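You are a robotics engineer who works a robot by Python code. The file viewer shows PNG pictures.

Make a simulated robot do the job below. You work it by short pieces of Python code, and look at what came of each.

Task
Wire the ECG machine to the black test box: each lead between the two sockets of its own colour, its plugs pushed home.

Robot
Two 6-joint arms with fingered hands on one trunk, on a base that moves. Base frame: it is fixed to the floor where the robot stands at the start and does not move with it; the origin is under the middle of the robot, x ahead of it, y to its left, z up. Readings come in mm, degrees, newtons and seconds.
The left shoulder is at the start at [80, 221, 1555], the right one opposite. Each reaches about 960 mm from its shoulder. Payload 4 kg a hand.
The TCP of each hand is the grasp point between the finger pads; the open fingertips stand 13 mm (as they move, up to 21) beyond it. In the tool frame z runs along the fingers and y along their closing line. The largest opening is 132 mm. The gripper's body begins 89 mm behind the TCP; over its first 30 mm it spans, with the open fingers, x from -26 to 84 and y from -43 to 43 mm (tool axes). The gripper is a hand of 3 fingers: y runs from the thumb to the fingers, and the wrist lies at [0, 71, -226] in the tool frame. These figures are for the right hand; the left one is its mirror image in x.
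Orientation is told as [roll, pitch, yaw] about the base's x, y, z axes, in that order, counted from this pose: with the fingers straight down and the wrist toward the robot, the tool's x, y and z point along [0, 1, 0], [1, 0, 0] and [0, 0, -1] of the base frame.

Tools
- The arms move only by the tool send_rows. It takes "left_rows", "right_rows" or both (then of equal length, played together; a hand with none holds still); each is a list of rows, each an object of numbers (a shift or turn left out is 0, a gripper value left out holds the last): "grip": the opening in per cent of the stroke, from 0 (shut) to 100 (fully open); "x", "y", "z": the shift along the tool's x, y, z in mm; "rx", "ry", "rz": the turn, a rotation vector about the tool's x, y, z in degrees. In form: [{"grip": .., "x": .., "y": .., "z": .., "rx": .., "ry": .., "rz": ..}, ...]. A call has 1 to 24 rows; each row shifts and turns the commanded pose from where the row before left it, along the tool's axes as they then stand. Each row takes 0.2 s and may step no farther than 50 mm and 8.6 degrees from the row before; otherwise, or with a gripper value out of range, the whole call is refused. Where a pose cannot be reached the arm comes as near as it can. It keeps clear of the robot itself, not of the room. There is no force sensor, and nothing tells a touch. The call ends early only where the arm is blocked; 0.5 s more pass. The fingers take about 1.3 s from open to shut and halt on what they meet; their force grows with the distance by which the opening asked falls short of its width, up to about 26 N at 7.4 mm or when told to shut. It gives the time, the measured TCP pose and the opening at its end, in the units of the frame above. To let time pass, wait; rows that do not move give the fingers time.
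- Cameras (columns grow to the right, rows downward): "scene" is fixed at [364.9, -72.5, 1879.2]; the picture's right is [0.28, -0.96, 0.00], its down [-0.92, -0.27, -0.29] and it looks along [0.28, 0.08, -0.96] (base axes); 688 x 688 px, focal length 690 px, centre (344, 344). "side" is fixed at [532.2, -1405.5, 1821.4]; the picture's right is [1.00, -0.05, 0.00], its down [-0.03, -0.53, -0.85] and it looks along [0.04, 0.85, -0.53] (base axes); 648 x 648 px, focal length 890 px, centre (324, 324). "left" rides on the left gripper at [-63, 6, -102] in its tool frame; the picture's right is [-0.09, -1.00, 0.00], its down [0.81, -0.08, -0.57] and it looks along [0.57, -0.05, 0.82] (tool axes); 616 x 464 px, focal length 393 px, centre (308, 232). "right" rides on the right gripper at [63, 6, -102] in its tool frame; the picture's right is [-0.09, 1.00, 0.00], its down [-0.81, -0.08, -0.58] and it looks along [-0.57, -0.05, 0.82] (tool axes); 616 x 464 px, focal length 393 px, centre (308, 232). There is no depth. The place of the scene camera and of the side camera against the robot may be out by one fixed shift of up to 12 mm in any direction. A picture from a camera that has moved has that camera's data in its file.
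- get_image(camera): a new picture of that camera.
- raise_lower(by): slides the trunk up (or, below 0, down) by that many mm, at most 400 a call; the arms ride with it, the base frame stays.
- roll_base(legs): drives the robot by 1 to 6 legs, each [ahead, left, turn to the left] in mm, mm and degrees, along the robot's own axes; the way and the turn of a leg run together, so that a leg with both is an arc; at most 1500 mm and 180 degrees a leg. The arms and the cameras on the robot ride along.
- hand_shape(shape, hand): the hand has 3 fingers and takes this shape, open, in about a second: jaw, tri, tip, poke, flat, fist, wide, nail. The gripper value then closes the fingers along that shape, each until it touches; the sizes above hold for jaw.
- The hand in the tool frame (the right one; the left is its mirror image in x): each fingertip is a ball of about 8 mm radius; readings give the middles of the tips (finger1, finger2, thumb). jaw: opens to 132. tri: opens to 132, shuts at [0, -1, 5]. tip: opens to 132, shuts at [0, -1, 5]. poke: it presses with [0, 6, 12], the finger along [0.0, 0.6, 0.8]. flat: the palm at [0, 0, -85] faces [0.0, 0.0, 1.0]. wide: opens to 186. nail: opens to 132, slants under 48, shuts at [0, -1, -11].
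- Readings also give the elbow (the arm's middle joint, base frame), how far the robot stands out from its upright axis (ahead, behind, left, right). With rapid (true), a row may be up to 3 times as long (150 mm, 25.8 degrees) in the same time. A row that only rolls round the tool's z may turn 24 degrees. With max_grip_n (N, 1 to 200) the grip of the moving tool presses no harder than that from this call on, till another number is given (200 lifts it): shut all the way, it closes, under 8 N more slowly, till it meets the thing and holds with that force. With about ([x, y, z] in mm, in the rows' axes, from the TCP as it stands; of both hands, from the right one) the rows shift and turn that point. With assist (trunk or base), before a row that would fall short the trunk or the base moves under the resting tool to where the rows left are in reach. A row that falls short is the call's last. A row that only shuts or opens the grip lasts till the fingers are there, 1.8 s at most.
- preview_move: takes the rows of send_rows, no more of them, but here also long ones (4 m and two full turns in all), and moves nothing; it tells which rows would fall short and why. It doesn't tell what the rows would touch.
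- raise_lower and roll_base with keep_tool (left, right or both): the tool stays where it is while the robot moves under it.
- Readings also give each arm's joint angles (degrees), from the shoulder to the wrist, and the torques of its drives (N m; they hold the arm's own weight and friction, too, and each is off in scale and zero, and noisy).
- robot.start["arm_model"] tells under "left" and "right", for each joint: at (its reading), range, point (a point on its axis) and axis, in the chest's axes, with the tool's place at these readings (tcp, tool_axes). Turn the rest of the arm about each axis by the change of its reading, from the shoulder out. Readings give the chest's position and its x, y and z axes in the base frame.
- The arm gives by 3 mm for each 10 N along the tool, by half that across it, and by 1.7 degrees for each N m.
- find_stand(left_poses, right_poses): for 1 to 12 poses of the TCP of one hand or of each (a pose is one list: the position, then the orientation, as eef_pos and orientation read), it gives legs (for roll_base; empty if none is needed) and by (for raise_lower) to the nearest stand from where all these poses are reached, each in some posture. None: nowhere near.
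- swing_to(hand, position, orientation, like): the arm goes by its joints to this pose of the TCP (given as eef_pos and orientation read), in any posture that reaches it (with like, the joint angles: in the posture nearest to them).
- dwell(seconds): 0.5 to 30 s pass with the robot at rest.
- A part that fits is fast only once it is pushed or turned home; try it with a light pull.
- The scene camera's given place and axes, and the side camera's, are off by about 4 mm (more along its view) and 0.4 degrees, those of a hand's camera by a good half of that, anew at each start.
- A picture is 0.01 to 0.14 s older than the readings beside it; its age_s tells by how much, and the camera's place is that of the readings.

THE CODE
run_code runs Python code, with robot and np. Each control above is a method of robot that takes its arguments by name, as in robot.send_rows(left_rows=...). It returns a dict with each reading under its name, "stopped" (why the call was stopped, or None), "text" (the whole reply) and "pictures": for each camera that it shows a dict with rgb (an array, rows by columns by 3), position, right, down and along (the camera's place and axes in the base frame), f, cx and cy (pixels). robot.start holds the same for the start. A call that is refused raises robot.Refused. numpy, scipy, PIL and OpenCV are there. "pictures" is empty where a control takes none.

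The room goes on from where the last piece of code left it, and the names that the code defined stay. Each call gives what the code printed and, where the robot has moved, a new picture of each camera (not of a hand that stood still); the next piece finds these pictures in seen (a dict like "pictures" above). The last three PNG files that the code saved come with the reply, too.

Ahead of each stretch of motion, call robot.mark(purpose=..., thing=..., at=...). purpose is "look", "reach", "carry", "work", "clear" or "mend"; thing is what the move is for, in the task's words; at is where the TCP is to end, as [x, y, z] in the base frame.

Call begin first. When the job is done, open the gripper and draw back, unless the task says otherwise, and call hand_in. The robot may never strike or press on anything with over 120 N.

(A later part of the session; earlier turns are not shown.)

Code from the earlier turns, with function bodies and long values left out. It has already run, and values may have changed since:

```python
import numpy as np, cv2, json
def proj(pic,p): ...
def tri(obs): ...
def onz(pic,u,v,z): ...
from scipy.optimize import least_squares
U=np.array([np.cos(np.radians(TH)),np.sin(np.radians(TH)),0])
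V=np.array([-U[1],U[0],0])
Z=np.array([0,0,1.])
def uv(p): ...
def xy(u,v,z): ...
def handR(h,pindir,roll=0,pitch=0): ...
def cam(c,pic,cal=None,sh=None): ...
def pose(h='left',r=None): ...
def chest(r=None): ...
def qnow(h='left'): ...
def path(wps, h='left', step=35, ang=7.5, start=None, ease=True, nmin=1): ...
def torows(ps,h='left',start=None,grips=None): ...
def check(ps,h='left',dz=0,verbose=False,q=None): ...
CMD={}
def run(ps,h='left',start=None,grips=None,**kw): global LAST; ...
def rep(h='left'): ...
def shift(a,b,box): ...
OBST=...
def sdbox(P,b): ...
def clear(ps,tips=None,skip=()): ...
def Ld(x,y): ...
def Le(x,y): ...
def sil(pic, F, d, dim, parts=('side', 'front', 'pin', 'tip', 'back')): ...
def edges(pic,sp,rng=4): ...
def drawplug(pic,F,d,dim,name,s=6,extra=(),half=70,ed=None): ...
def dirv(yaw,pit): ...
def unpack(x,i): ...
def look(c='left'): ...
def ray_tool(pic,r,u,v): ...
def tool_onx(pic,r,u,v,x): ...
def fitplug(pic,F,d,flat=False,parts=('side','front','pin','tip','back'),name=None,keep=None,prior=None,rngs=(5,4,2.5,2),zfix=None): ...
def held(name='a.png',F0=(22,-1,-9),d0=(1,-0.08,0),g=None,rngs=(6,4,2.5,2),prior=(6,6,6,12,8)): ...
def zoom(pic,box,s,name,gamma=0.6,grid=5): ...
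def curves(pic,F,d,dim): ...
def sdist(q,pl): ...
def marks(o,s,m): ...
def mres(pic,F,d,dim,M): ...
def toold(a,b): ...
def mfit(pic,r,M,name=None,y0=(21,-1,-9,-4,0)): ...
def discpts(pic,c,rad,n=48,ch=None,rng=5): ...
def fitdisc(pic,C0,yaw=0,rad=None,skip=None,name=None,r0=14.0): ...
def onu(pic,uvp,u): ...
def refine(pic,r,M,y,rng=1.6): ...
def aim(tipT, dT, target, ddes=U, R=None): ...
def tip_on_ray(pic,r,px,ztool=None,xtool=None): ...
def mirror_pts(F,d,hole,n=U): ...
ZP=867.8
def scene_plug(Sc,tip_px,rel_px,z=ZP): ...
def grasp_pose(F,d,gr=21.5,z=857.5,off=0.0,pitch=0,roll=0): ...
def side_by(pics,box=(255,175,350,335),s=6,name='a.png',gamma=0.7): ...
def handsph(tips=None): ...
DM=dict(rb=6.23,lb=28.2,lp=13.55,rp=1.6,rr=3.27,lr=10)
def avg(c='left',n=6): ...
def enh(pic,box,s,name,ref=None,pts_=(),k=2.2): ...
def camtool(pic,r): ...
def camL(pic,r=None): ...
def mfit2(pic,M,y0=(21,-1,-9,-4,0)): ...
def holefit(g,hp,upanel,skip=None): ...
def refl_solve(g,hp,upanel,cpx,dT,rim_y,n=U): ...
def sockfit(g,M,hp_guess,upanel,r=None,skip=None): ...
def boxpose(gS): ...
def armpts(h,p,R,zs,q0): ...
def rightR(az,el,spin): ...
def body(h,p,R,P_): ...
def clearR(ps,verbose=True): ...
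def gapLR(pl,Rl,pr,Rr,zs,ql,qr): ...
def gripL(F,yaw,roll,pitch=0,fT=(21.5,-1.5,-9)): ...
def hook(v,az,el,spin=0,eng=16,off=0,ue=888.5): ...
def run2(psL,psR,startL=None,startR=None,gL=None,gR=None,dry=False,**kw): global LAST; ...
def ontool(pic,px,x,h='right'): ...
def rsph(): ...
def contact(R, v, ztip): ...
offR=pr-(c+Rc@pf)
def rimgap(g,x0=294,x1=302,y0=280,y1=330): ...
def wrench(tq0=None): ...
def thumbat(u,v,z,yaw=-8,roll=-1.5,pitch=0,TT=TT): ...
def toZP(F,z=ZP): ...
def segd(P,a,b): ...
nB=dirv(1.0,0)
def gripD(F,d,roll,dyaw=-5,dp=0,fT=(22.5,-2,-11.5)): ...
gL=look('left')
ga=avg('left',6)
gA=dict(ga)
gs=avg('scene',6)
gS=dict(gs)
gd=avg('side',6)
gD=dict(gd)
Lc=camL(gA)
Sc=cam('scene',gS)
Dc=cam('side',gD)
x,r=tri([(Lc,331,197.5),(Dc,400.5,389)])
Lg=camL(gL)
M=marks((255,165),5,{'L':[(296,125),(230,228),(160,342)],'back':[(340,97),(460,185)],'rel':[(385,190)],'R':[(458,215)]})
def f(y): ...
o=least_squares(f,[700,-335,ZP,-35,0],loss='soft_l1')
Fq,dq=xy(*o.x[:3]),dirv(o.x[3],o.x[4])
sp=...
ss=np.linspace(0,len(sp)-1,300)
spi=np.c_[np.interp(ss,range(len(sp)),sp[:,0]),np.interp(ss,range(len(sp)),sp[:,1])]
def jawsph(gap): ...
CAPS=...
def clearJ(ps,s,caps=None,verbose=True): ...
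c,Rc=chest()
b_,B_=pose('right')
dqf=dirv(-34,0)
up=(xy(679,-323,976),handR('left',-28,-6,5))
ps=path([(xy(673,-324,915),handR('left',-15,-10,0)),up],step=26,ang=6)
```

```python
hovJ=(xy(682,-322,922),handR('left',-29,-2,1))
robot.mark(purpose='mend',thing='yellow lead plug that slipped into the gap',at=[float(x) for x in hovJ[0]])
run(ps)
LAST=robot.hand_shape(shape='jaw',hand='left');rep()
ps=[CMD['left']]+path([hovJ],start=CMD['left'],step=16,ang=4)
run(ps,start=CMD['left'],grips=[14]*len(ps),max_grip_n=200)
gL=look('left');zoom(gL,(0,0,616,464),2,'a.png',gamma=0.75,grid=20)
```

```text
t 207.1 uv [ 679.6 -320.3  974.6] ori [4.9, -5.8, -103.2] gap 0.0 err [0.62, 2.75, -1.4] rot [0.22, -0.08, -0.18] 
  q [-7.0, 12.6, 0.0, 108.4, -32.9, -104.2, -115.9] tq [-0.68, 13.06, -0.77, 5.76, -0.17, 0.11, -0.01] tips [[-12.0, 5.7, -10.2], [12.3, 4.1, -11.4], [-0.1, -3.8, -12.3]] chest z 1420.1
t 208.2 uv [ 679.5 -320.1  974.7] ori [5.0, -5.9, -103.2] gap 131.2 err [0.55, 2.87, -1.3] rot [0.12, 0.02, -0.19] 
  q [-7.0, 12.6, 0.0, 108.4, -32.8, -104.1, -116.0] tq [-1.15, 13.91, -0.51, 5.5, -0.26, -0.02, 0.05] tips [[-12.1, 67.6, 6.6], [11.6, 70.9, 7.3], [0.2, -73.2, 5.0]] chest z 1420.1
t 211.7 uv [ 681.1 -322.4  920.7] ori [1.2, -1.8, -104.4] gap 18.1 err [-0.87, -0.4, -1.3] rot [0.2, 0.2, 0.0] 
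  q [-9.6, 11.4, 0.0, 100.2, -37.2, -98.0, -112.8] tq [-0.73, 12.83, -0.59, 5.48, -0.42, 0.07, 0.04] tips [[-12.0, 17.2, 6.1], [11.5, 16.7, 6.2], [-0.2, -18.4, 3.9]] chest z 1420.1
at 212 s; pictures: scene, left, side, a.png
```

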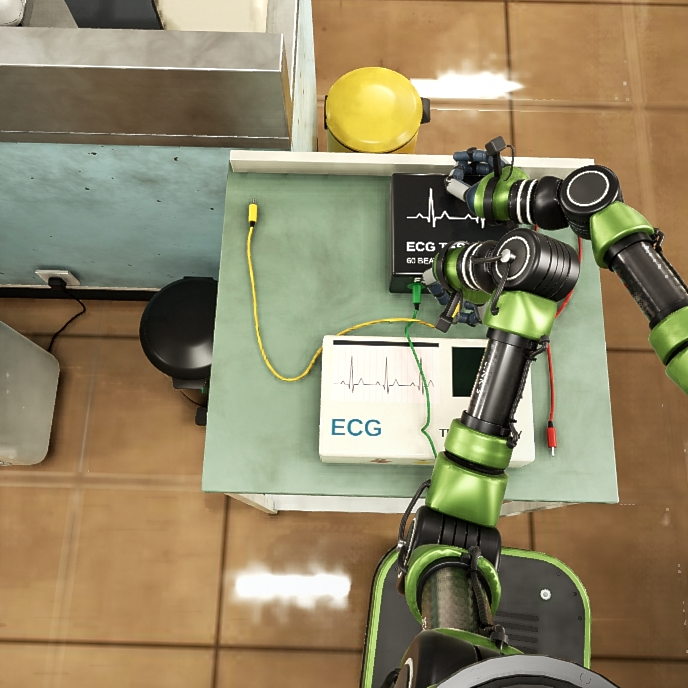

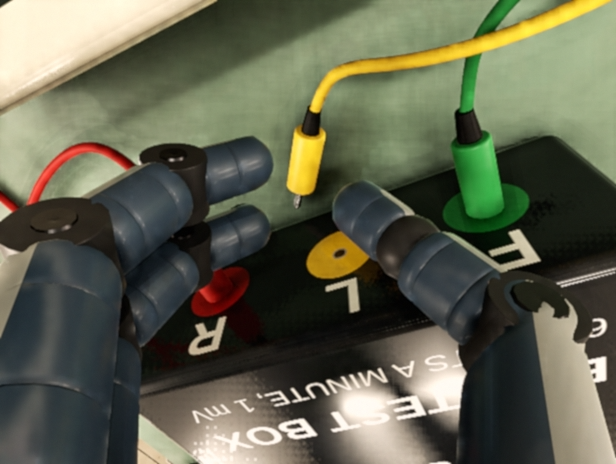

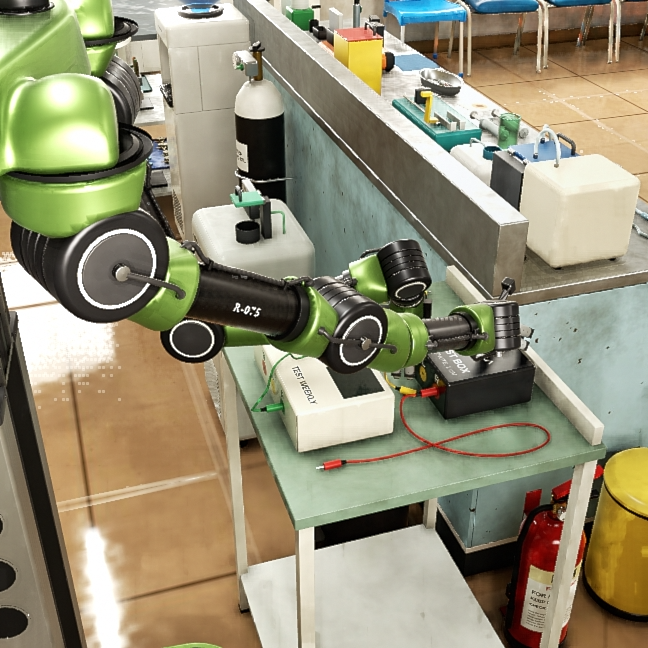

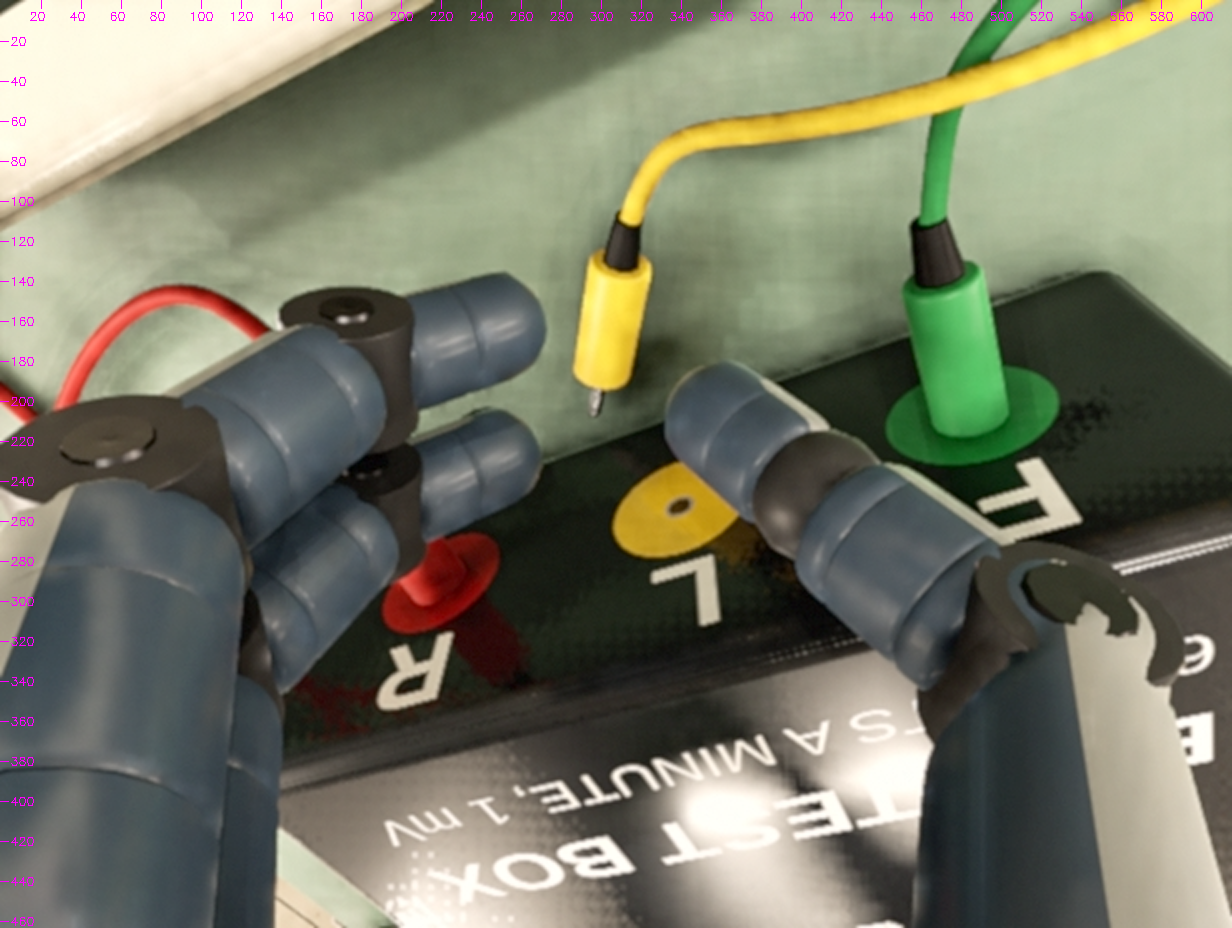

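```python
Lc=camL(gL)
for nm,px,x in [('F1 dip cap',(173,154),-21),('F1 pip cap',(53,221),-23.5),('F1 tip',(247,163),-12),('thumb tip',(357,205),0),('thumb dip',(408,247),0),('thumb pip cap',(541,296),-11)]:
    print(nm,ontool(Lc,px,x,'left'))
zoom(gL,(270,90,340,220),8,'a.png',gamma=0.8,grid=10)
F_,d_=fitplug(Lc,Fq,dq,flat=False,parts=('side','front','back'),name='b.png',prior=[5,5,1,10,8])
yd=fitdisc(Lc,onu(Lc,(485,207),716),yaw=1.0,rad=13.91,skip=lambda q:q[1]<200 and 455<q[0]<505)
print('Y hole',uv(onu(Lc,(339,252.7),717.3)),'red disc',uv(onu(Lc,(220,291),718.2)))
print('green tail',uv(onz(Lc,465.5,110,900.7)))
for px in [(135,168),(110,148),(85,145),(55,162)]: print('red cord',[uv(onz(Lc,*px,z)).round().tolist() for z in (897,885)])
```

```text
F1 dip cap [-21.   31.8 -13.2]
F1 pip cap [-23.5  41.2 -47. ]
F1 tip [-12.   16.5   4. ]
thumb tip [  0.  -17.7   5.8]
thumb dip [  0.  -29.7 -14.4]
thumb pip cap [-11.  -48.2 -42.7]
plug [ 695.5 -330.7  876.   -31.2  -18.4] rms 1.66
disc [715.49, -268.37, 900.38, 0.72, 13.91] rms 0.68 centre px [483.5 205.7]
Y hole [ 717.3 -323.2  899.2] red disc [ 718.2 -378.2  898.9]
green tail [ 678.7 -267.9  900.7]
red cord [[657.0, -376.0, 897.0], [660.0, -384.0, 885.0]]
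red cord [[647.0, -379.0, 897.0], [649.0, -388.0, 885.0]]
red cord [[643.0, -387.0, 897.0], [645.0, -396.0, 885.0]]
red cord [[644.0, -401.0, 897.0], [646.0, -412.0, 885.0]]
at 212 s; pictures: a.png, b.png
```

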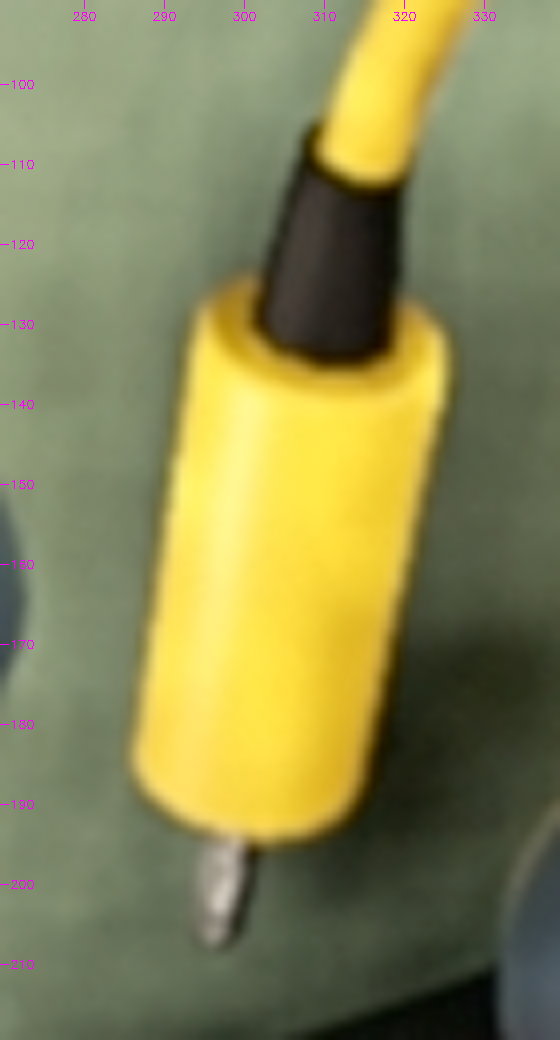

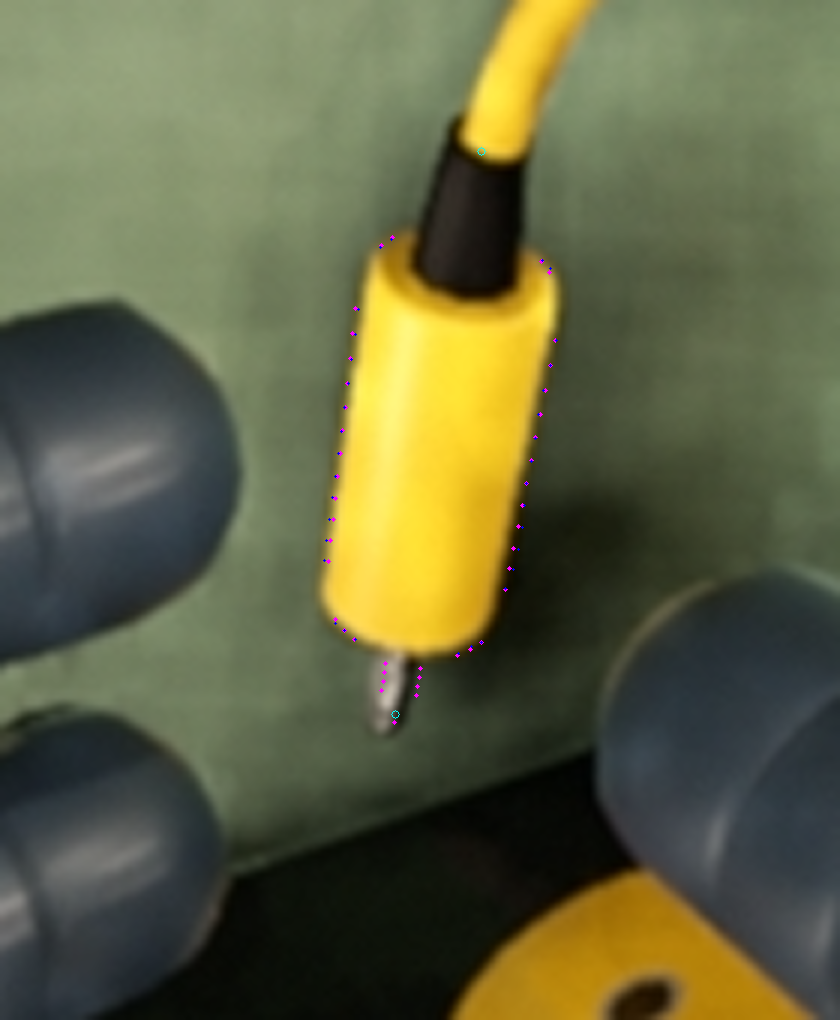

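```python
M0=M
M=marks((270,90),8,{'L':[(188,380),(162,560),(136,730)],'R':[(448,390),(408,590),(372,760)],'front':[(160,812),(220,838),(290,842),(345,820)],'back':[(225,287),(432,310)],'rel':[(325,365)],'pL':[(198,870)],'pR':[(252,875)],'tip':[(213,952)]})
ZT=860.4
def f(y):
    F,d=xy(*y[:3]),dirv(y[3],y[4]);dim=dict(DM);dim['rb']+=y[8]
    low=min(F[2]-6.2*np.cos(np.radians(y[4])),(F+11.95*d)[2]-1.6)
    return np.r_[np.array(mres(Lc,F,d,dim,M))/0.5,np.array(mres(Lg,F+xy(*y[5:8]),d,dim,M0))/0.6,(y[5:8]-[0,1.5,1])/1.2,y[8]/0.15,(low-ZT)/0.8]
o=least_squares(f,[700,-335,867,-32,-14,0,1.5,1,0],loss='soft_l1');print(np.round(o.x,2).tolist(),np.sqrt(np.mean(o.fun**2)))
Fq,dq=xy(*o.x[:3]),dirv(o.x[3],o.x[4]);print('rear',uv(Fq-28.2*dq))
def jawsph(gap):
    o=(gap-18.1)/2;s=[]
    for x,sg,tip,dip,pip in ((12,1,(17+o,5.8),(31.8+o,-13),(41.2+0.8*o,-47)),(-12,1,(17+o,5.8),(31.8+o,-13),(41.2+0.8*o,-47)),(0,-1,(18+o,4.8),(29.7+o,-14.4),(48.2+0.8*o,-42.7))):
        for a,c_,ra,rc in ((tip,dip,8,9.5),(dip,pip,10,11.5),(pip,(30,-95),11.5,12)):
            for k in np.linspace(0,1,8): s.append([x,sg*(a[0]+(c_[0]-a[0])*k),a[1]+(c_[1]-a[1])*k,ra+(rc-ra)*k])
    for y in(-20,0,20): s.append([0,y,-112,27])
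    s+= [[-68,6,-106,19],[-45,6,-115,14],[0,5,-135,48],[0,35,-180,42],[48,0,-120,14]]
    return np.array(s,float)
CAPS={'gplug':(xy(716,-268,899.8),xy(688,-268,899.8),6.2),'gcord':(xy(688,-268,899.8),xy(660,-264,905),3),'rplug':(xy(718,-378,899.5),xy(690,-378.5,899.5),6.2),'rcord':(xy(690,-378.5,899.5),xy(650,-380,892),2.6)}
OBST['table']=(409,942,-562,38,835,ZT);OBST['box']=(716.5,888.5,-415,-226.5,860,940)
SJ=jawsph(18.1)
for dyaw in (0,3,6):
 for dp in (0,6):
  for roll in (0,3):
    p_,R_=gripD(Fq,dq,roll,dyaw=dyaw,dp=dp,fT=(19.5*np.cos(np.radians(dp)),19.5*np.sin(np.radians(dyaw))-0.4,6+19.5*np.sin(np.radians(dp))))
    g,ql,ml,e1,qr,mr,e2=gapLR(p_,R_,b_-offR,B_,c[2],qnow('left'),qnow('right'));print(dyaw,dp,roll,uv(p_),'gap %.0f m %.0f'%(g,ml),end=' ');clearJ([(p_,R_)],SJ)
```

```text
[700.48, -334.03, 866.61, -33.23, -9.29, 0.67, 0.48, 0.79, 0.16] 0.6542604734355841
rear [ 677.2 -318.8  871.2]
0 0 0 [ 685.  -324.3  875.7] gap -15 m 20 {'ecg': 24.3, 'box': -12.1, 'table': -0.4, 'gplug': 8.3, 'gcord': 20.9, 'rplug': 1.7, 'rcord': 2.8}
0 0 3 [ 684.8 -324.6  875.6] gap -19 m 20 {'ecg': 22.5, 'box': -11.0, 'table': -1.3, 'gplug': 11.0, 'gcord': 22.0, 'rplug': 0.9, 'rcord': 0.8}
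0 6 0 [ 684.4 -324.   875.7] gap 7 m 23 {'ecg': 19.6, 'box': -7.9, 'table': 0.9, 'gplug': 6.4, 'gcord': 17.5, 'rplug': 5.4, 'rcord': 5.2}
0 6 3 [ 684.2 -324.4  875.7] gap 1 m 24 {'ecg': 17.9, 'box': -6.5, 'table': -0.0, 'gplug': 9.1, 'gcord': 18.7, 'rplug': 4.8, 'rcord': 3.4}
3 0 0 [ 685.  -324.3  875.7] gap -18 m 18 {'ecg': 25.8, 'box': -10.0, 'table': -0.5, 'gplug': 7.4, 'gcord': 19.1, 'rplug': 0.1, 'rcord': 2.0}
3 0 3 [ 684.8 -324.6  875.6] gap -23 m 19 {'ecg': 24.0, 'box': -8.9, 'table': -1.4, 'gplug': 10.1, 'gcord': 20.2, 'rplug': -0.8, 'rcord': -0.0}
3 6 0 [ 684.4 -324.   875.7] gap 3 m 21 {'ecg': 19.7, 'box': -5.8, 'table': 0.8, 'gplug': 5.4, 'gcord': 15.6, 'rplug': 3.9, 'rcord': 4.6}
3 6 3 [ 684.2 -324.3  875.7] gap -2 m 22 {'ecg': 18.8, 'box': -4.4, 'table': -0.1, 'gplug': 8.2, 'gcord': 16.8, 'rplug': 3.1, 'rcord': 2.8}
6 0 0 [ 684.9 -324.3  875.7] gap -21 m 17 {'ecg': 27.2, 'box': -7.8, 'table': -0.7, 'gplug': 6.6, 'gcord': 17.2, 'rplug': -1.2, 'rcord': 1.3}
6 0 3 [ 684.7 -324.6  875.7] gap -26 m 17 {'ecg': 25.5, 'box': -6.7, 'table': -1.5, 'gplug': 9.3, 'gcord': 18.5, 'rplug': -2.3, 'rcord': -0.6}
6 6 0 [ 684.4 -324.   875.7] gap 0 m 20 {'ecg': 19.6, 'box': -3.5, 'table': 0.8, 'gplug': 4.5, 'gcord': 13.7, 'rplug': 2.5, 'rcord': 4.1}
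6 6 3 [ 684.2 -324.3  875.7] gap -4 m 20 {'ecg': 18.6, 'box': -2.1, 'table': -0.1, 'gplug': 7.3, 'gcord': 15.0, 'rplug': 1.5, 'rcord': 2.3}
at 212 s; pictures: none, as the robot has not moved
```

```python
res=[]
for gr in (19.5,21):
 for yaw in (-17,-20,-23,-26):
  for pt in (-4,-1,2):
   for roll in (0,-2):
    R_=handR('left',yaw,roll,pt);m_=Fq-(gr-3)*dq
    p_=m_-R_@np.array([3,-0.4,5.6]);cj=clearJ([(p_,R_)],SJ,verbose=False);p_=p_+max(0,0.5-cj['table'])*Z;cj=clearJ([(p_,R_)],SJ,verbose=False)
    res.append((min(v for k,v in cj.items() if k!='table'),gr,yaw,pt,roll,uv(p_),cj))
for r_ in sorted(res,key=lambda t:-t[0])[:10]: print(r_)
_,gr,yaw,pt,roll,pu,_=sorted(res,key=lambda t:-t[0])[0]
R_=handR('left',yaw,roll,pt);p_=xy(*pu)
ql,el,ml,Pl=armpts('left',p_,R_,c[2],qnow('left'));qr,er,mr,Pr=armpts('right',b_-offR,B_,c[2],qnow('right'))
A=body('left',p_,R_,Pl);B=body('right',b_-offR,B_,Pr);D=np.linalg.norm(A[:,None,:3]-B[None,:,:3],axis=2)-A[:,None,3]-B[None,:,3];i,j=np.unravel_index(D.argmin(),D.shape);print(D.min(),i,j,uv(A[i,:3]),A[i,3],uv(B[j,:3]),B[j,3])
print(robot.preview_move(left_rows=torows(path([(p_,R_)],step=12)))['text'])
```

```text
(1.8, 19.5, -23, 2, 0, array([ 683.8, -324.2,  875.2]), {'ecg': 12.7, 'box': 3.8, 'table': 0.5, 'gplug': 1.8, 'gcord': 8.1, 'rplug': 3.2, 'rcord': 4.9})
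(1.8, 21, -23, -1, 0, array([ 682.8, -323.5,  875.2]), {'ecg': 16.3, 'box': 2.7, 'table': 0.8, 'gplug': 1.8, 'gcord': 8.5, 'rplug': 3.1, 'rcord': 4.8})
(1.7, 21, -26, 2, 0, array([ 682.6, -323.3,  875.1]), {'ecg': 12.7, 'box': 2.6, 'table': 0.5, 'gplug': 1.7, 'gcord': 8.5, 'rplug': 5.9, 'rcord': 6.3})
(1.5, 19.5, -23, -1, 0, array([ 684. , -324.3,  874.9]), {'ecg': 16.1, 'box': 1.5, 'table': 0.5, 'gplug': 2.4, 'gcord': 9.7, 'rplug': 1.7, 'rcord': 3.9})
(1.4, 19.5, -26, 2, 0, array([ 683.8, -324.1,  875.2]), {'ecg': 12.7, 'box': 1.4, 'table': 0.5, 'gplug': 2.4, 'gcord': 9.8, 'rplug': 4.6, 'rcord': 5.5})
(1.3, 19.5, -20, 2, 0, array([ 683.7, -324.4,  875.2]), {'ecg': 12.7, 'box': 6.2, 'table': 0.5, 'gplug': 1.3, 'gcord': 6.7, 'rplug': 2.1, 'rcord': 4.4})
(1.2, 21, -20, -1, 0, array([ 682.8, -323.7,  875.2]), {'ecg': 16.3, 'box': 5.1, 'table': 0.8, 'gplug': 1.2, 'gcord': 6.9, 'rplug': 2.0, 'rcord': 4.5})
(1.1, 21, -23, 2, 0, array([ 682.5, -323.4,  875.1]), {'ecg': 12.7, 'box': 5.0, 'table': 0.5, 'gplug': 1.1, 'gcord': 6.9, 'rplug': 4.6, 'rcord': 5.8})
(0.9, 19.5, -17, 2, 0, array([ 683.7, -324.6,  875.2]), {'ecg': 12.7, 'box': 8.6, 'table': 0.5, 'gplug': 0.9, 'gcord': 5.4, 'rplug': 1.1, 'rcord': 4.1})
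(0.8, 21, -20, -4, 0, array([ 683. , -323.8,  875.5]), {'ecg': 20.0, 'box': 2.7, 'table': 0.5, 'gplug': 2.0, 'gcord': 8.6, 'rplug': 0.8, 'rcord': 3.7})
13.79670085688015 7 5 [ 648.8 -386.2 1100.7] 62.0 [ 673.9 -506.  1119.1] 48.0
every row is in reach
left fingertips at the last pose, as now bent (base frame): [[729.0, -155.0, 870.0], [753.0, -159.0, 871.0], [746.0, -122.0, 872.0]]
at 214 s; pictures: scene, side
```

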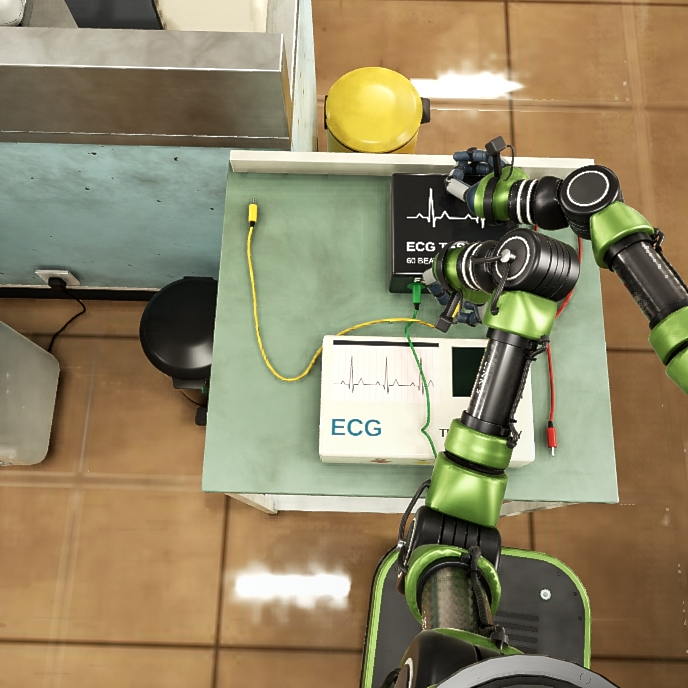

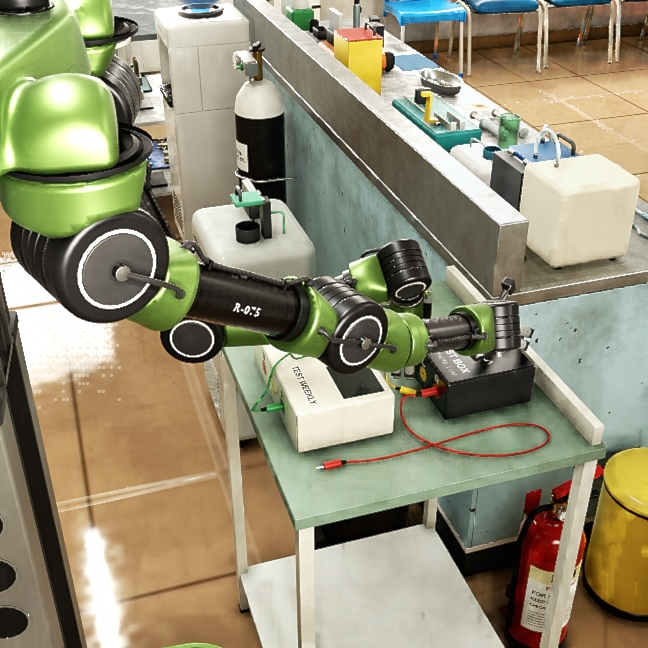

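```python
R_=handR('left',-24,0,0);p_=Fq-16.5*dq-R_@np.array([3,-0.9,5.6]);p_[2]=875.2;clearJ([(p_,R_)],SJ);pJ=(p_,R_)
ps=path([(p_+9*Z,R_)],step=12,ang=4);clearJ(ps,SJ)
robot.mark(purpose='mend',thing='yellow lead plug that slipped into the gap',at=[float(x) for x in p_])
run(ps)
gL=look('left');zoom(gL,(0,0,616,464),2,'a.png',gamma=0.75,grid=20);zoom(gL,(235,130,375,300),6,'b.png',gamma=0.75,grid=10)
```

```text
{'ecg': 15.2, 'box': 1.6, 'table': 1.0, 'gplug': 2.9, 'gcord': 10.0, 'rplug': 2.4, 'rcord': 4.0}
{'ecg': 19.0, 'box': 1.3, 'table': 10.0, 'gplug': 7.9, 'gcord': 13.6, 'rplug': 4.3, 'rcord': 6.6}
t 216.4 uv [ 683.6 -323.3  885.2] ori [-0.2, -0.2, -99.2] gap 18.1 err [-0.18, 1.36, 1.0] rot [-0.2, -0.2, -0.2] 
  q [-10.9, 12.1, 0.0, 92.7, -40.0, -96.9, -104.8] tq [-1.05, 14.08, -0.74, 5.69, -0.46, -0.04, 0.02] tips [[-12.0, 17.2, 6.1], [11.5, 16.7, 6.2], [-0.2, -18.4, 3.9]] chest z 1420.1
at 217 s; pictures: scene, left, side, a.png, b.png
```

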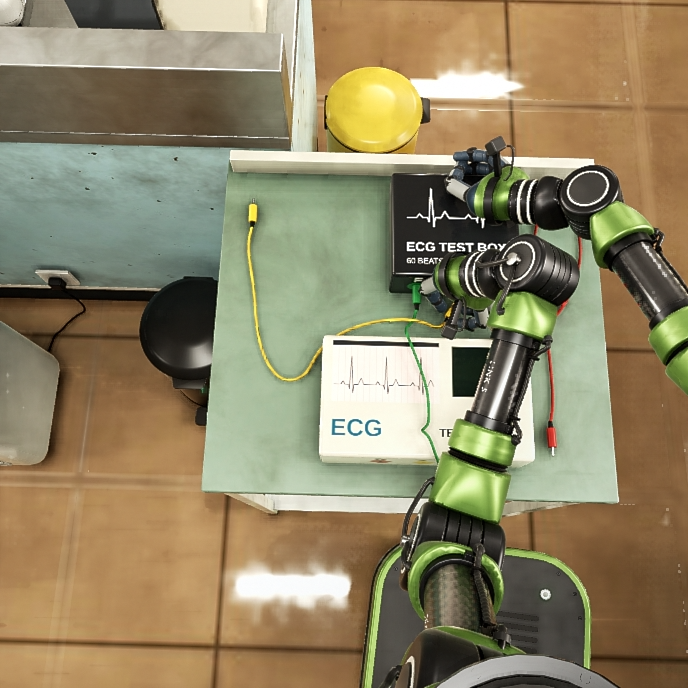

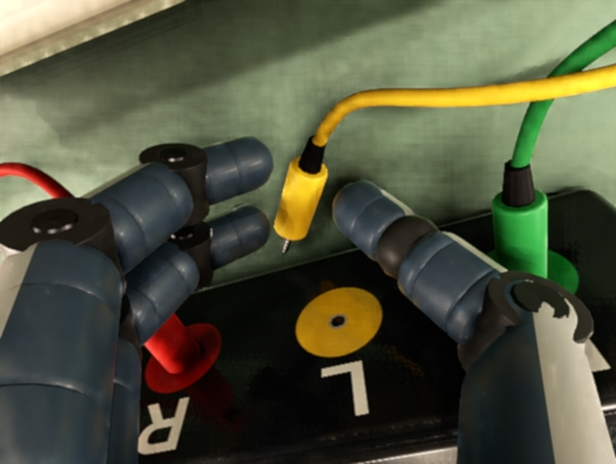

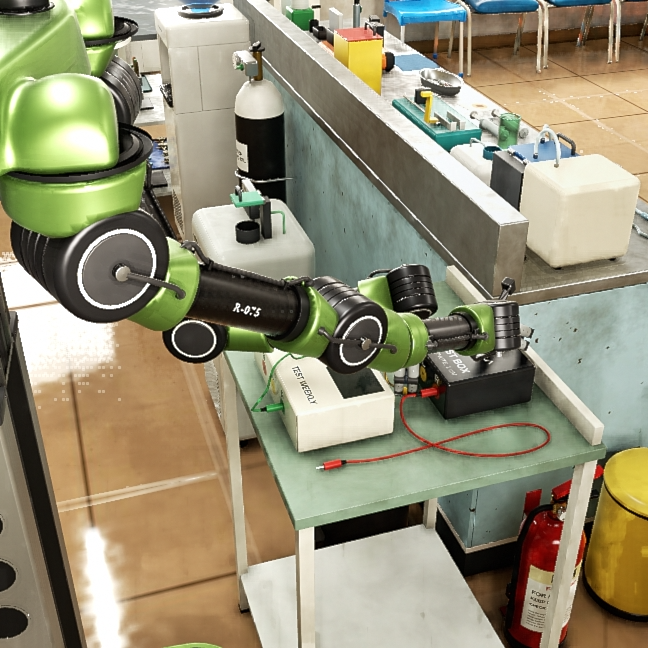

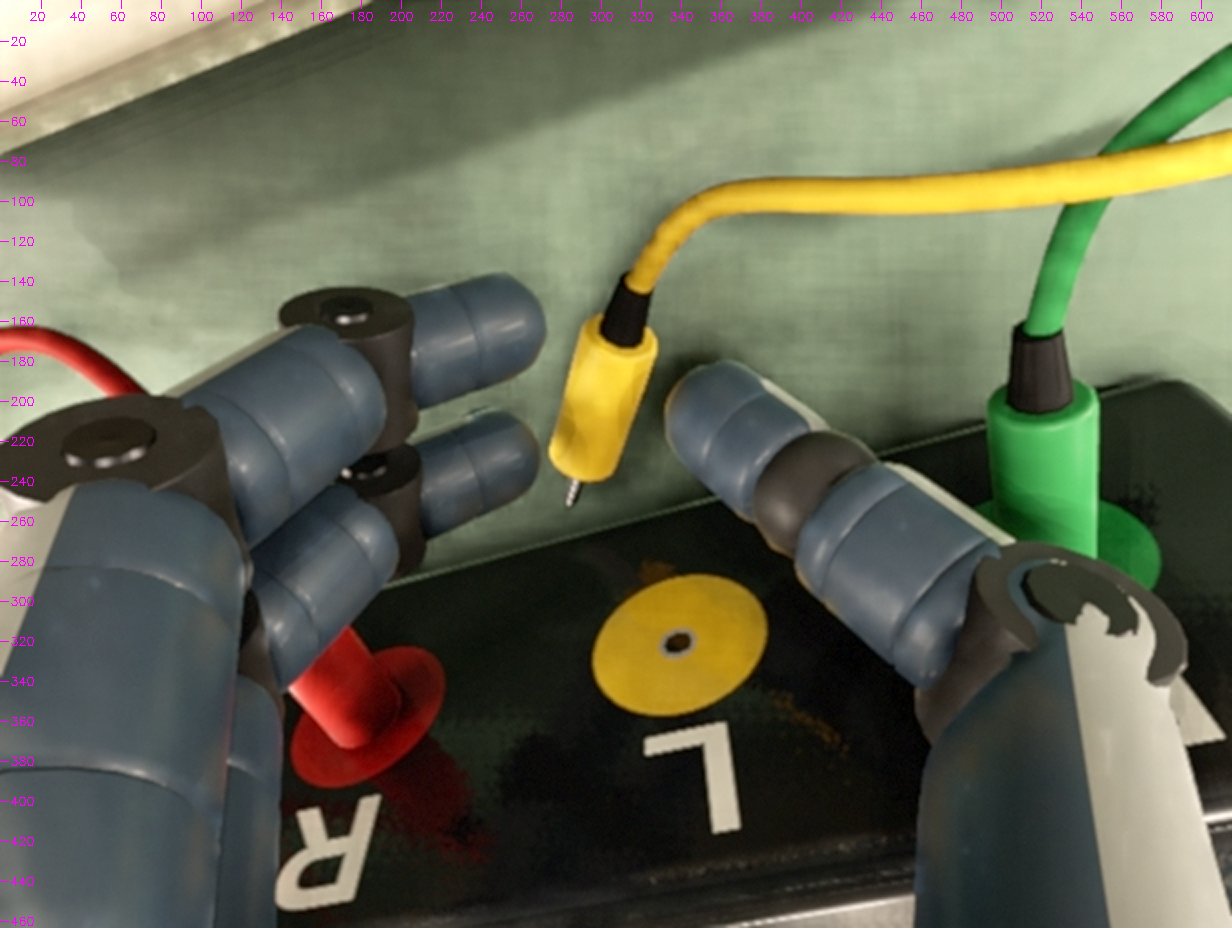

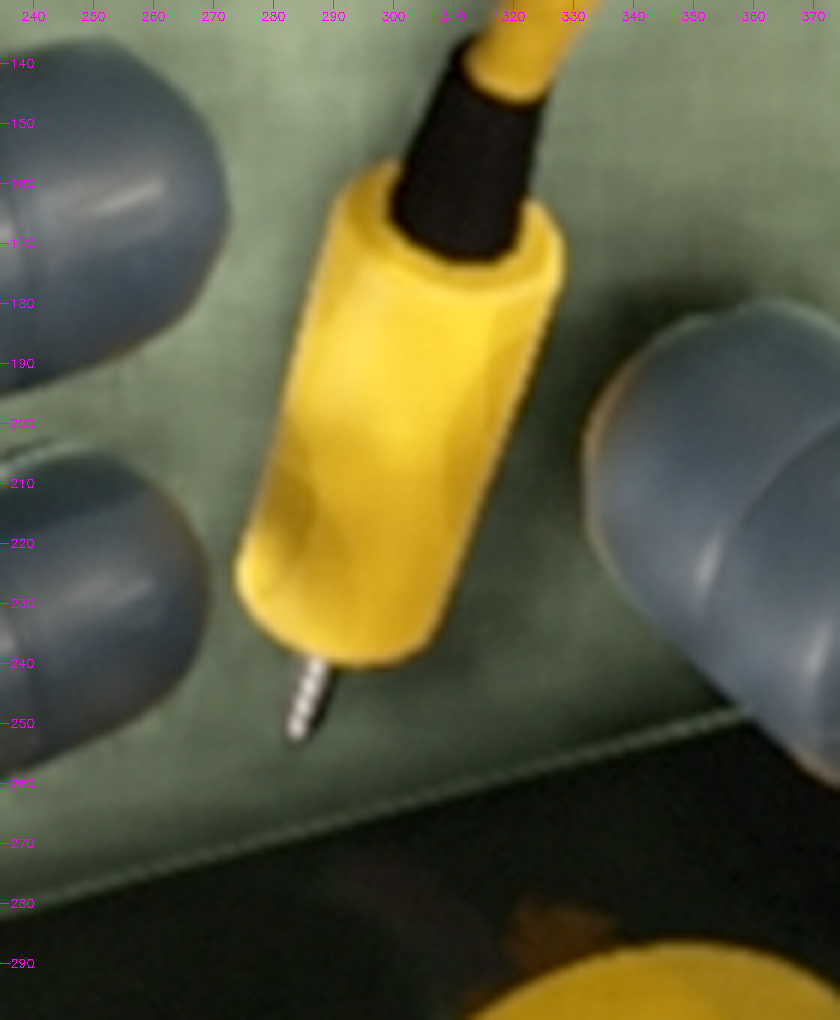

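```python
Mh=M;Lh=Lc
M=marks((235,130),6,{'L':[(325,235),(285,400),(242,545)],'R':[(552,310),(500,450),(445,600)],'front':[(262,625),(320,657),(390,663),(425,645)],'back':[(365,170),(548,212)],'rel':[(455,262)],'tip':[(297,742)]})
yF,cpx=mfit2(gL,M,y0=(20,2,18,9,10))
Lc=camL(gL);p,R=pose()
def f(y):
    F,d=xy(*y[:3]),dirv(y[3],y[4]);dim=dict(DM);dim['rb']+=y[8]
    low=min(F[2]-6.2*np.cos(np.radians(y[4])),(F+11.95*d)[2]-1.6)
    return np.r_[np.array(mres(Lc,F,d,dim,M))/0.5,np.array(mres(Lh,F+xy(*y[5:8]),d,dim,Mh))/0.5,(y[5:8]-[0.2,-1.36,-1])/0.4,y[8]/0.15,(low-861.4)/1.0]
o=least_squares(f,[700,-333,867,-32,-10,0,-1,-1,0],loss='soft_l1');print(np.round(o.x,2).tolist(),np.sqrt(np.mean(o.fun**2)))
F,d=xy(*o.x[:3]),dirv(o.x[3],o.x[4]);Ft,dt_=R.T@(F-p),R.T@d
for x in (12,0,-8): print(x,Ft+dt_*(x-Ft[0])/dt_[0])
print('front',Ft,np.round(dt_,3).tolist());H,H2=holefit(gL,(338.3,320.7),717.3)
```

```text
front(tool) yaw pitchdown [18.6  2.1 17.2  8.9 11. ] rms 0.27 | pin centre uv [ 709.5 -339.1  865.7] px [284.4 249.2] dir yaw -32.7 up -11.1
[700.13, -333.04, 867.2, -33.03, -10.39, 0.28, -0.92, -0.69, 0.13] 0.7455028770876747
12 [12.   1.  16.6]
0 [ 0.  -1.  14.4]
-8 [-8.  -2.3 13. ]
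front [19.1  2.1 17.9] [0.971, 0.157, 0.178]
disc [716.5, -321.84, 900.04, 0.26, 13.91] rms 0.80 centre px [338.3 319.2]
hole on given plane [ 717.3 -322.1  899.9] by disc size [ 717.  -322.   900.2]
at 217 s; pictures: none, as the robot has not moved
```

```python
p0,R0=CMD['left'];pd=p0-10*Z+0.6*R0[:,1]
run([(p0-5.5*Z+0.6*R0[:,1],R0),(pd,R0),(pd,R0)],start=CMD['left'])
g1=look('left')
run([(pd,R0),(pd+3*Z-0.5*U,R0),(pd+8*Z-2*U,R0)],start=CMD['left'],grips=[0,None,None],max_grip_n=7)
gL=look('left');side_by([g1,gL],box=(235,130,375,300),s=4,name='b.png',gamma=0.75)
```

```text
t 219.9 uv [ 683.6 -325.3  875.4] ori [-0.2, -0.1, -99.1] gap 18.1 err [0.07, -0.06, 1.2] rot [-0.1, -0.2, -0.3] 
  q [-11.0, 12.0, 0.0, 91.1, -39.9, -95.7, -103.7] tq [-1.64, 14.2, -0.62, 5.69, -0.48, -0.04, 0.05] tips [[-12.0, 17.2, 6.1], [11.5, 16.7, 6.2], [-0.2, -18.4, 3.9]] chest z 1420.1
t 221.6 uv [ 681.2 -324.7  883.4] ori [-0.2, -0.1, -99.2] gap 8.5 err [-0.26, 0.54, 1.2] rot [-0.1, -0.2, -0.2] 
  q [-11.0, 11.8, 0.0, 92.7, -40.0, -96.7, -104.5] tq [-1.5, 14.12, -0.67, 6.3, -0.53, -0.21, 0.03] tips [[-12.5, 11.3, 4.7], [12.2, 11.6, 5.3], [-0.2, -13.6, 3.4]] chest z 1420.1
at 222 s; pictures: scene, left, side, b.png
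```

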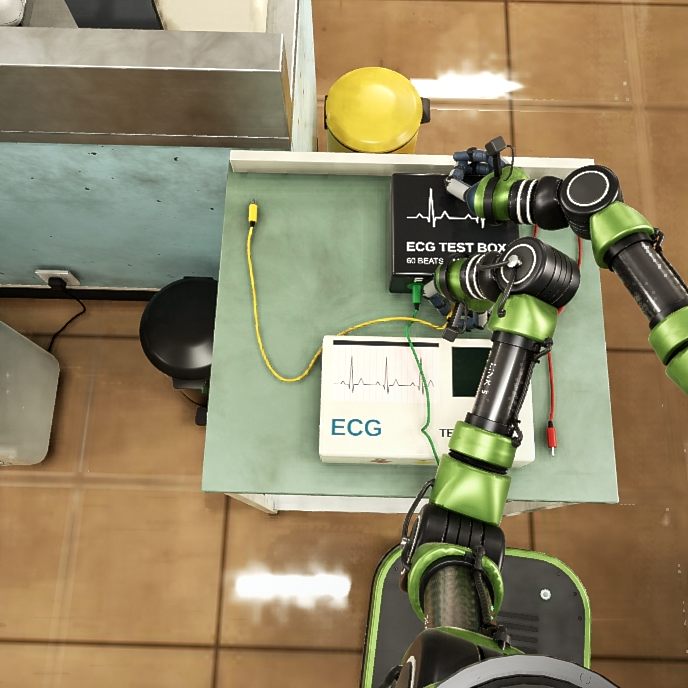

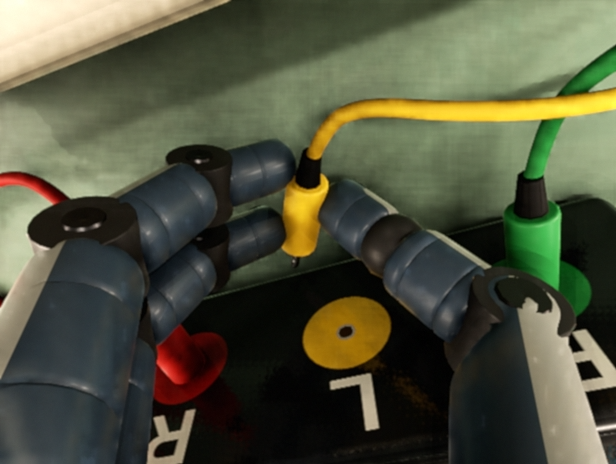

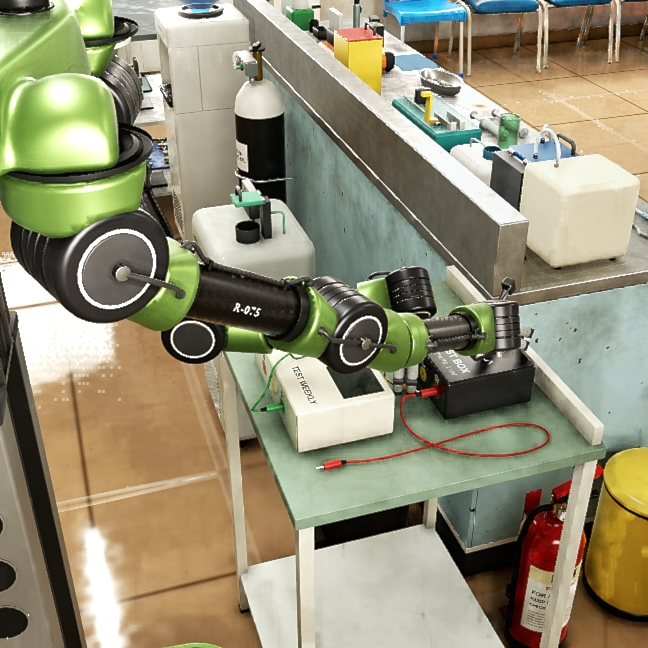

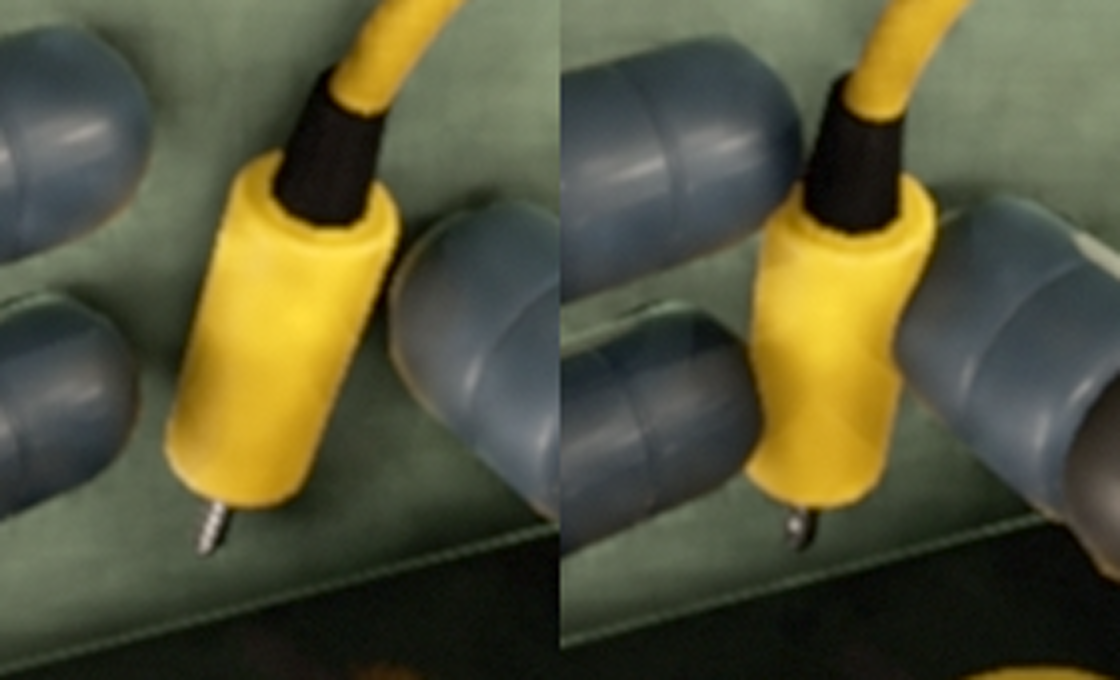

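```python
ga=avg('left',5);gA=dict(ga);gA['rgb']=ga['rgb'].astype(np.uint8)
zoom(gA,(260,140,350,280),8,'a.png',gamma=0.7,grid=10)
print(shift(gL,gA,(280,170,330,260)))
```

```text
([-0.019999999552965164, 0.029999999329447746], 1.0)
at 225 s; pictures: a.png
```

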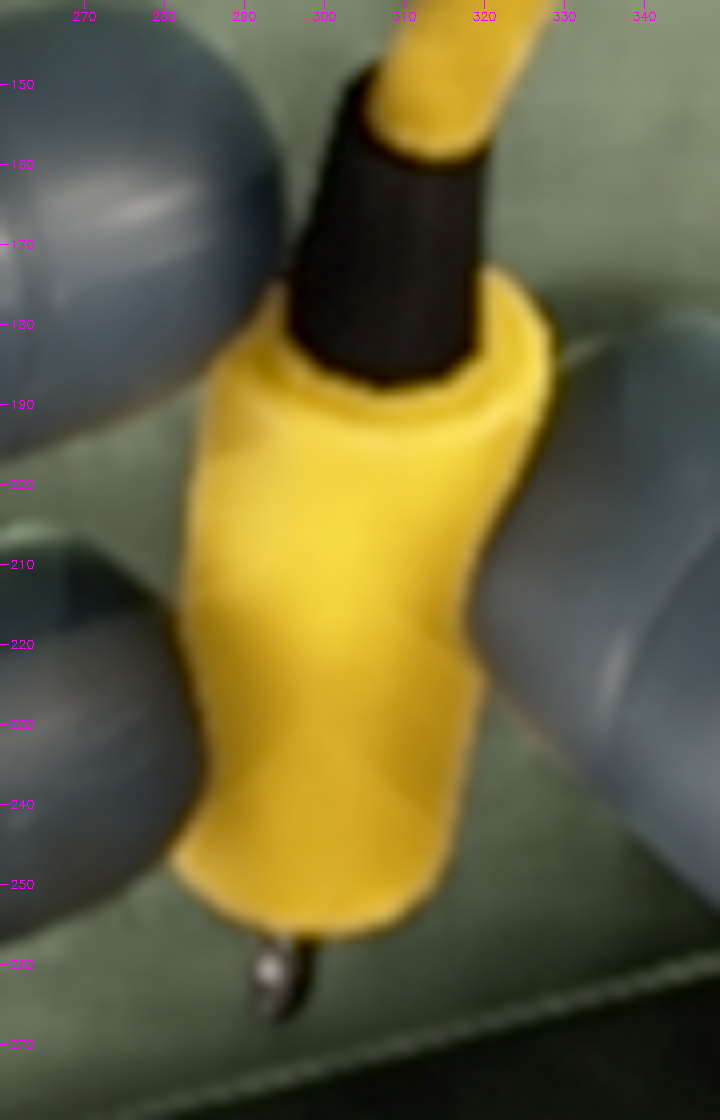

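```python
M=marks((260,140),8,{'L':[(203,400),(188,500),(178,590)],'R':[(555,380),(487,695),(468,780),(450,850)],'front':[(175,868),(230,915),(310,939),(390,925),(435,890)],'back':[(505,268),(543,310)],'rel':[(392,388)],'tip':[(277,1025)],'pL':[(249,975)],'pR':[(312,975)]})
DM0=dict(DM);DM['rb']=6.33
yF,cpx=mfit2(gA,M,y0=(19,0,8,0,14))
H,H2=holefit(gA,(346,331.5),717.3)
dT=toold(yF[3],yF[4]);cT=yF[:3]+11.95*dT
SJ2=jawsph(8.5)
for roll in (-4,-8,-12):
    pre,Rpre=aim(cT,dT,H-7.5*nB,nB,handR('left',0,roll,14))
    g,ql,ml,e1,qr,mr,e2=gapLR(pre,Rpre,b_-offR,B_,c[2],qnow('left'),qnow('right'));print(roll,uv(pre),'gap %.0f m %.0f'%(g,ml))
    for k in (0,15,19.4): clearJ([(pre+k*nB,Rpre)],SJ2)
pre,Rpre=aim(cT,dT,H-7.5*nB,nB,handR('left',0,-8,14))
p,R=pose()
ps=path([(xy(677,-323.5,897),handR('left',-17,-2,5)),(pre,Rpre)],step=7,ang=5.5);check(ps);clearJ(ps,SJ2)
for a,A in ps: print(uv(a),'pin',uv(a+A@cT))
```

```text
front(tool) yaw pitchdown [17.5 -0.4  7.3  1.8 13.7] rms 0.28 | pin centre uv [ 707.9 -336.4  873.2] px [294.3 263.5] dir yaw -25.6 up -13.9
disc [716.3, -321.86, 900.92, 0.18, 13.91] rms 0.81 centre px [345.  329.2]
hole on given plane [ 717.3 -321.8  901. ] by disc size [ 716.8 -321.7  901.4]
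-4 [ 679.2 -323.3  904. ] gap 23 m 9
{'ecg': 23.1, 'box': 15.7, 'table': 28.0, 'gplug': 20.0, 'gcord': 19.9, 'rplug': 20.7, 'rcord': 22.9}
{'ecg': 25.3, 'box': 0.7, 'table': 28.0, 'gplug': 16.8, 'gcord': 19.9, 'rplug': 17.9, 'rcord': 21.1}
{'ecg': 25.3, 'box': -3.7, 'table': 28.0, 'gplug': 16.7, 'gcord': 20.1, 'rplug': 17.1, 'rcord': 20.6}
-8 [ 679.2 -323.1  904. ] gap 39 m 10
{'ecg': 23.6, 'box': 15.7, 'table': 29.0, 'gplug': 18.0, 'gcord': 17.0, 'rplug': 23.0, 'rcord': 24.8}
{'ecg': 25.3, 'box': 0.7, 'table': 29.0, 'gplug': 14.2, 'gcord': 17.3, 'rplug': 19.7, 'rcord': 23.0}
{'ecg': 25.3, 'box': -3.7, 'table': 29.0, 'gplug': 14.1, 'gcord': 17.5, 'rplug': 18.9, 'rcord': 22.5}
-12 [ 679.2 -322.8  904.1] gap 54 m 11
{'ecg': 24.2, 'box': 15.7, 'table': 28.3, 'gplug': 15.8, 'gcord': 14.0, 'rplug': 25.3, 'rcord': 26.9}
{'ecg': 24.9, 'box': 0.7, 'table': 28.3, 'gplug': 11.5, 'gcord': 14.5, 'rplug': 21.7, 'rcord': 25.0}
{'ecg': 24.9, 'box': -3.7, 'table': 28.3, 'gplug': 11.4, 'gcord': 14.7, 'rplug': 20.9, 'rcord': 24.5}
check: rows 8 margin 9.8 max joint step 4.6 err 0.0 end q [  -8.7    8.3  100.8  -35.6 -105.2  -77.7]
{'ecg': 16.8, 'box': 8.1, 'table': 12.1, 'gplug': 11.4, 'gcord': 15.1, 'rplug': 9.4, 'rcord': 11.8}
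[ 680.2 -324.4  886.4] pin [ 707.2 -335.7  876.6]
[ 678.1 -323.9  892.3] pin [ 705.9 -334.1  883.6]
[ 677.  -323.5  897.3] pin [ 705.6 -332.1  890. ]
[ 677.  -323.3  899.7] pin [ 706.5 -329.9  893.4]
[ 677.2 -323.2  901.7] pin [ 707.2 -327.7  896.4]
[ 677.7 -323.1  903.1] pin [ 708.1 -325.4  898.8]
[ 678.5 -323.1  903.9] pin [ 709.1 -323.1  900.5]
[ 679.2 -323.1  904. ] pin [ 709.8 -321.9  901. ]
at 225 s; pictures: none, as the robot has not moved
```

```python
pre,Rpre=aim(cT,dT,H-6.5*nB,nB,handR('left',0,-7,14))
ps=path([(xy(677.5,-323.5,897),handR('left',-16,-2,5)),(pre,Rpre)],step=7,ang=5.5)
robot.mark(purpose='carry',thing='yellow lead plug to the test box',at=[float(x) for x in pre])
run(ps)
ga=avg('left',4);gA2=dict(ga);gA2['rgb']=ga['rgb'].astype(np.uint8)
zoom(gA2,(245,140,355,315),6,'a.png',gamma=0.7,grid=10);print(shift(gA,gA2,(280,170,330,250)))
```

```text
t 227.3 uv [ 679.5 -322.6  902.5] ori [13.3, -6.9, -72.8] gap 7.6 err [-0.64, 0.49, -1.52] rot [0.06, -0.19, 0.15] 
  q [-9.2, 8.1, 0.0, 101.2, -36.8, -105.4, -78.1] tq [-1.06, 12.01, -0.61, 6.01, -0.3, -0.24, 0.13] tips [[-12.8, 10.3, 5.3], [11.2, 11.8, 4.9], [0.3, -13.7, 4.0]] chest z 1420.1
([-0.9100000262260437, 4.929999828338623], 0.777)
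at 228 s; pictures: scene, left, side, a.png
```

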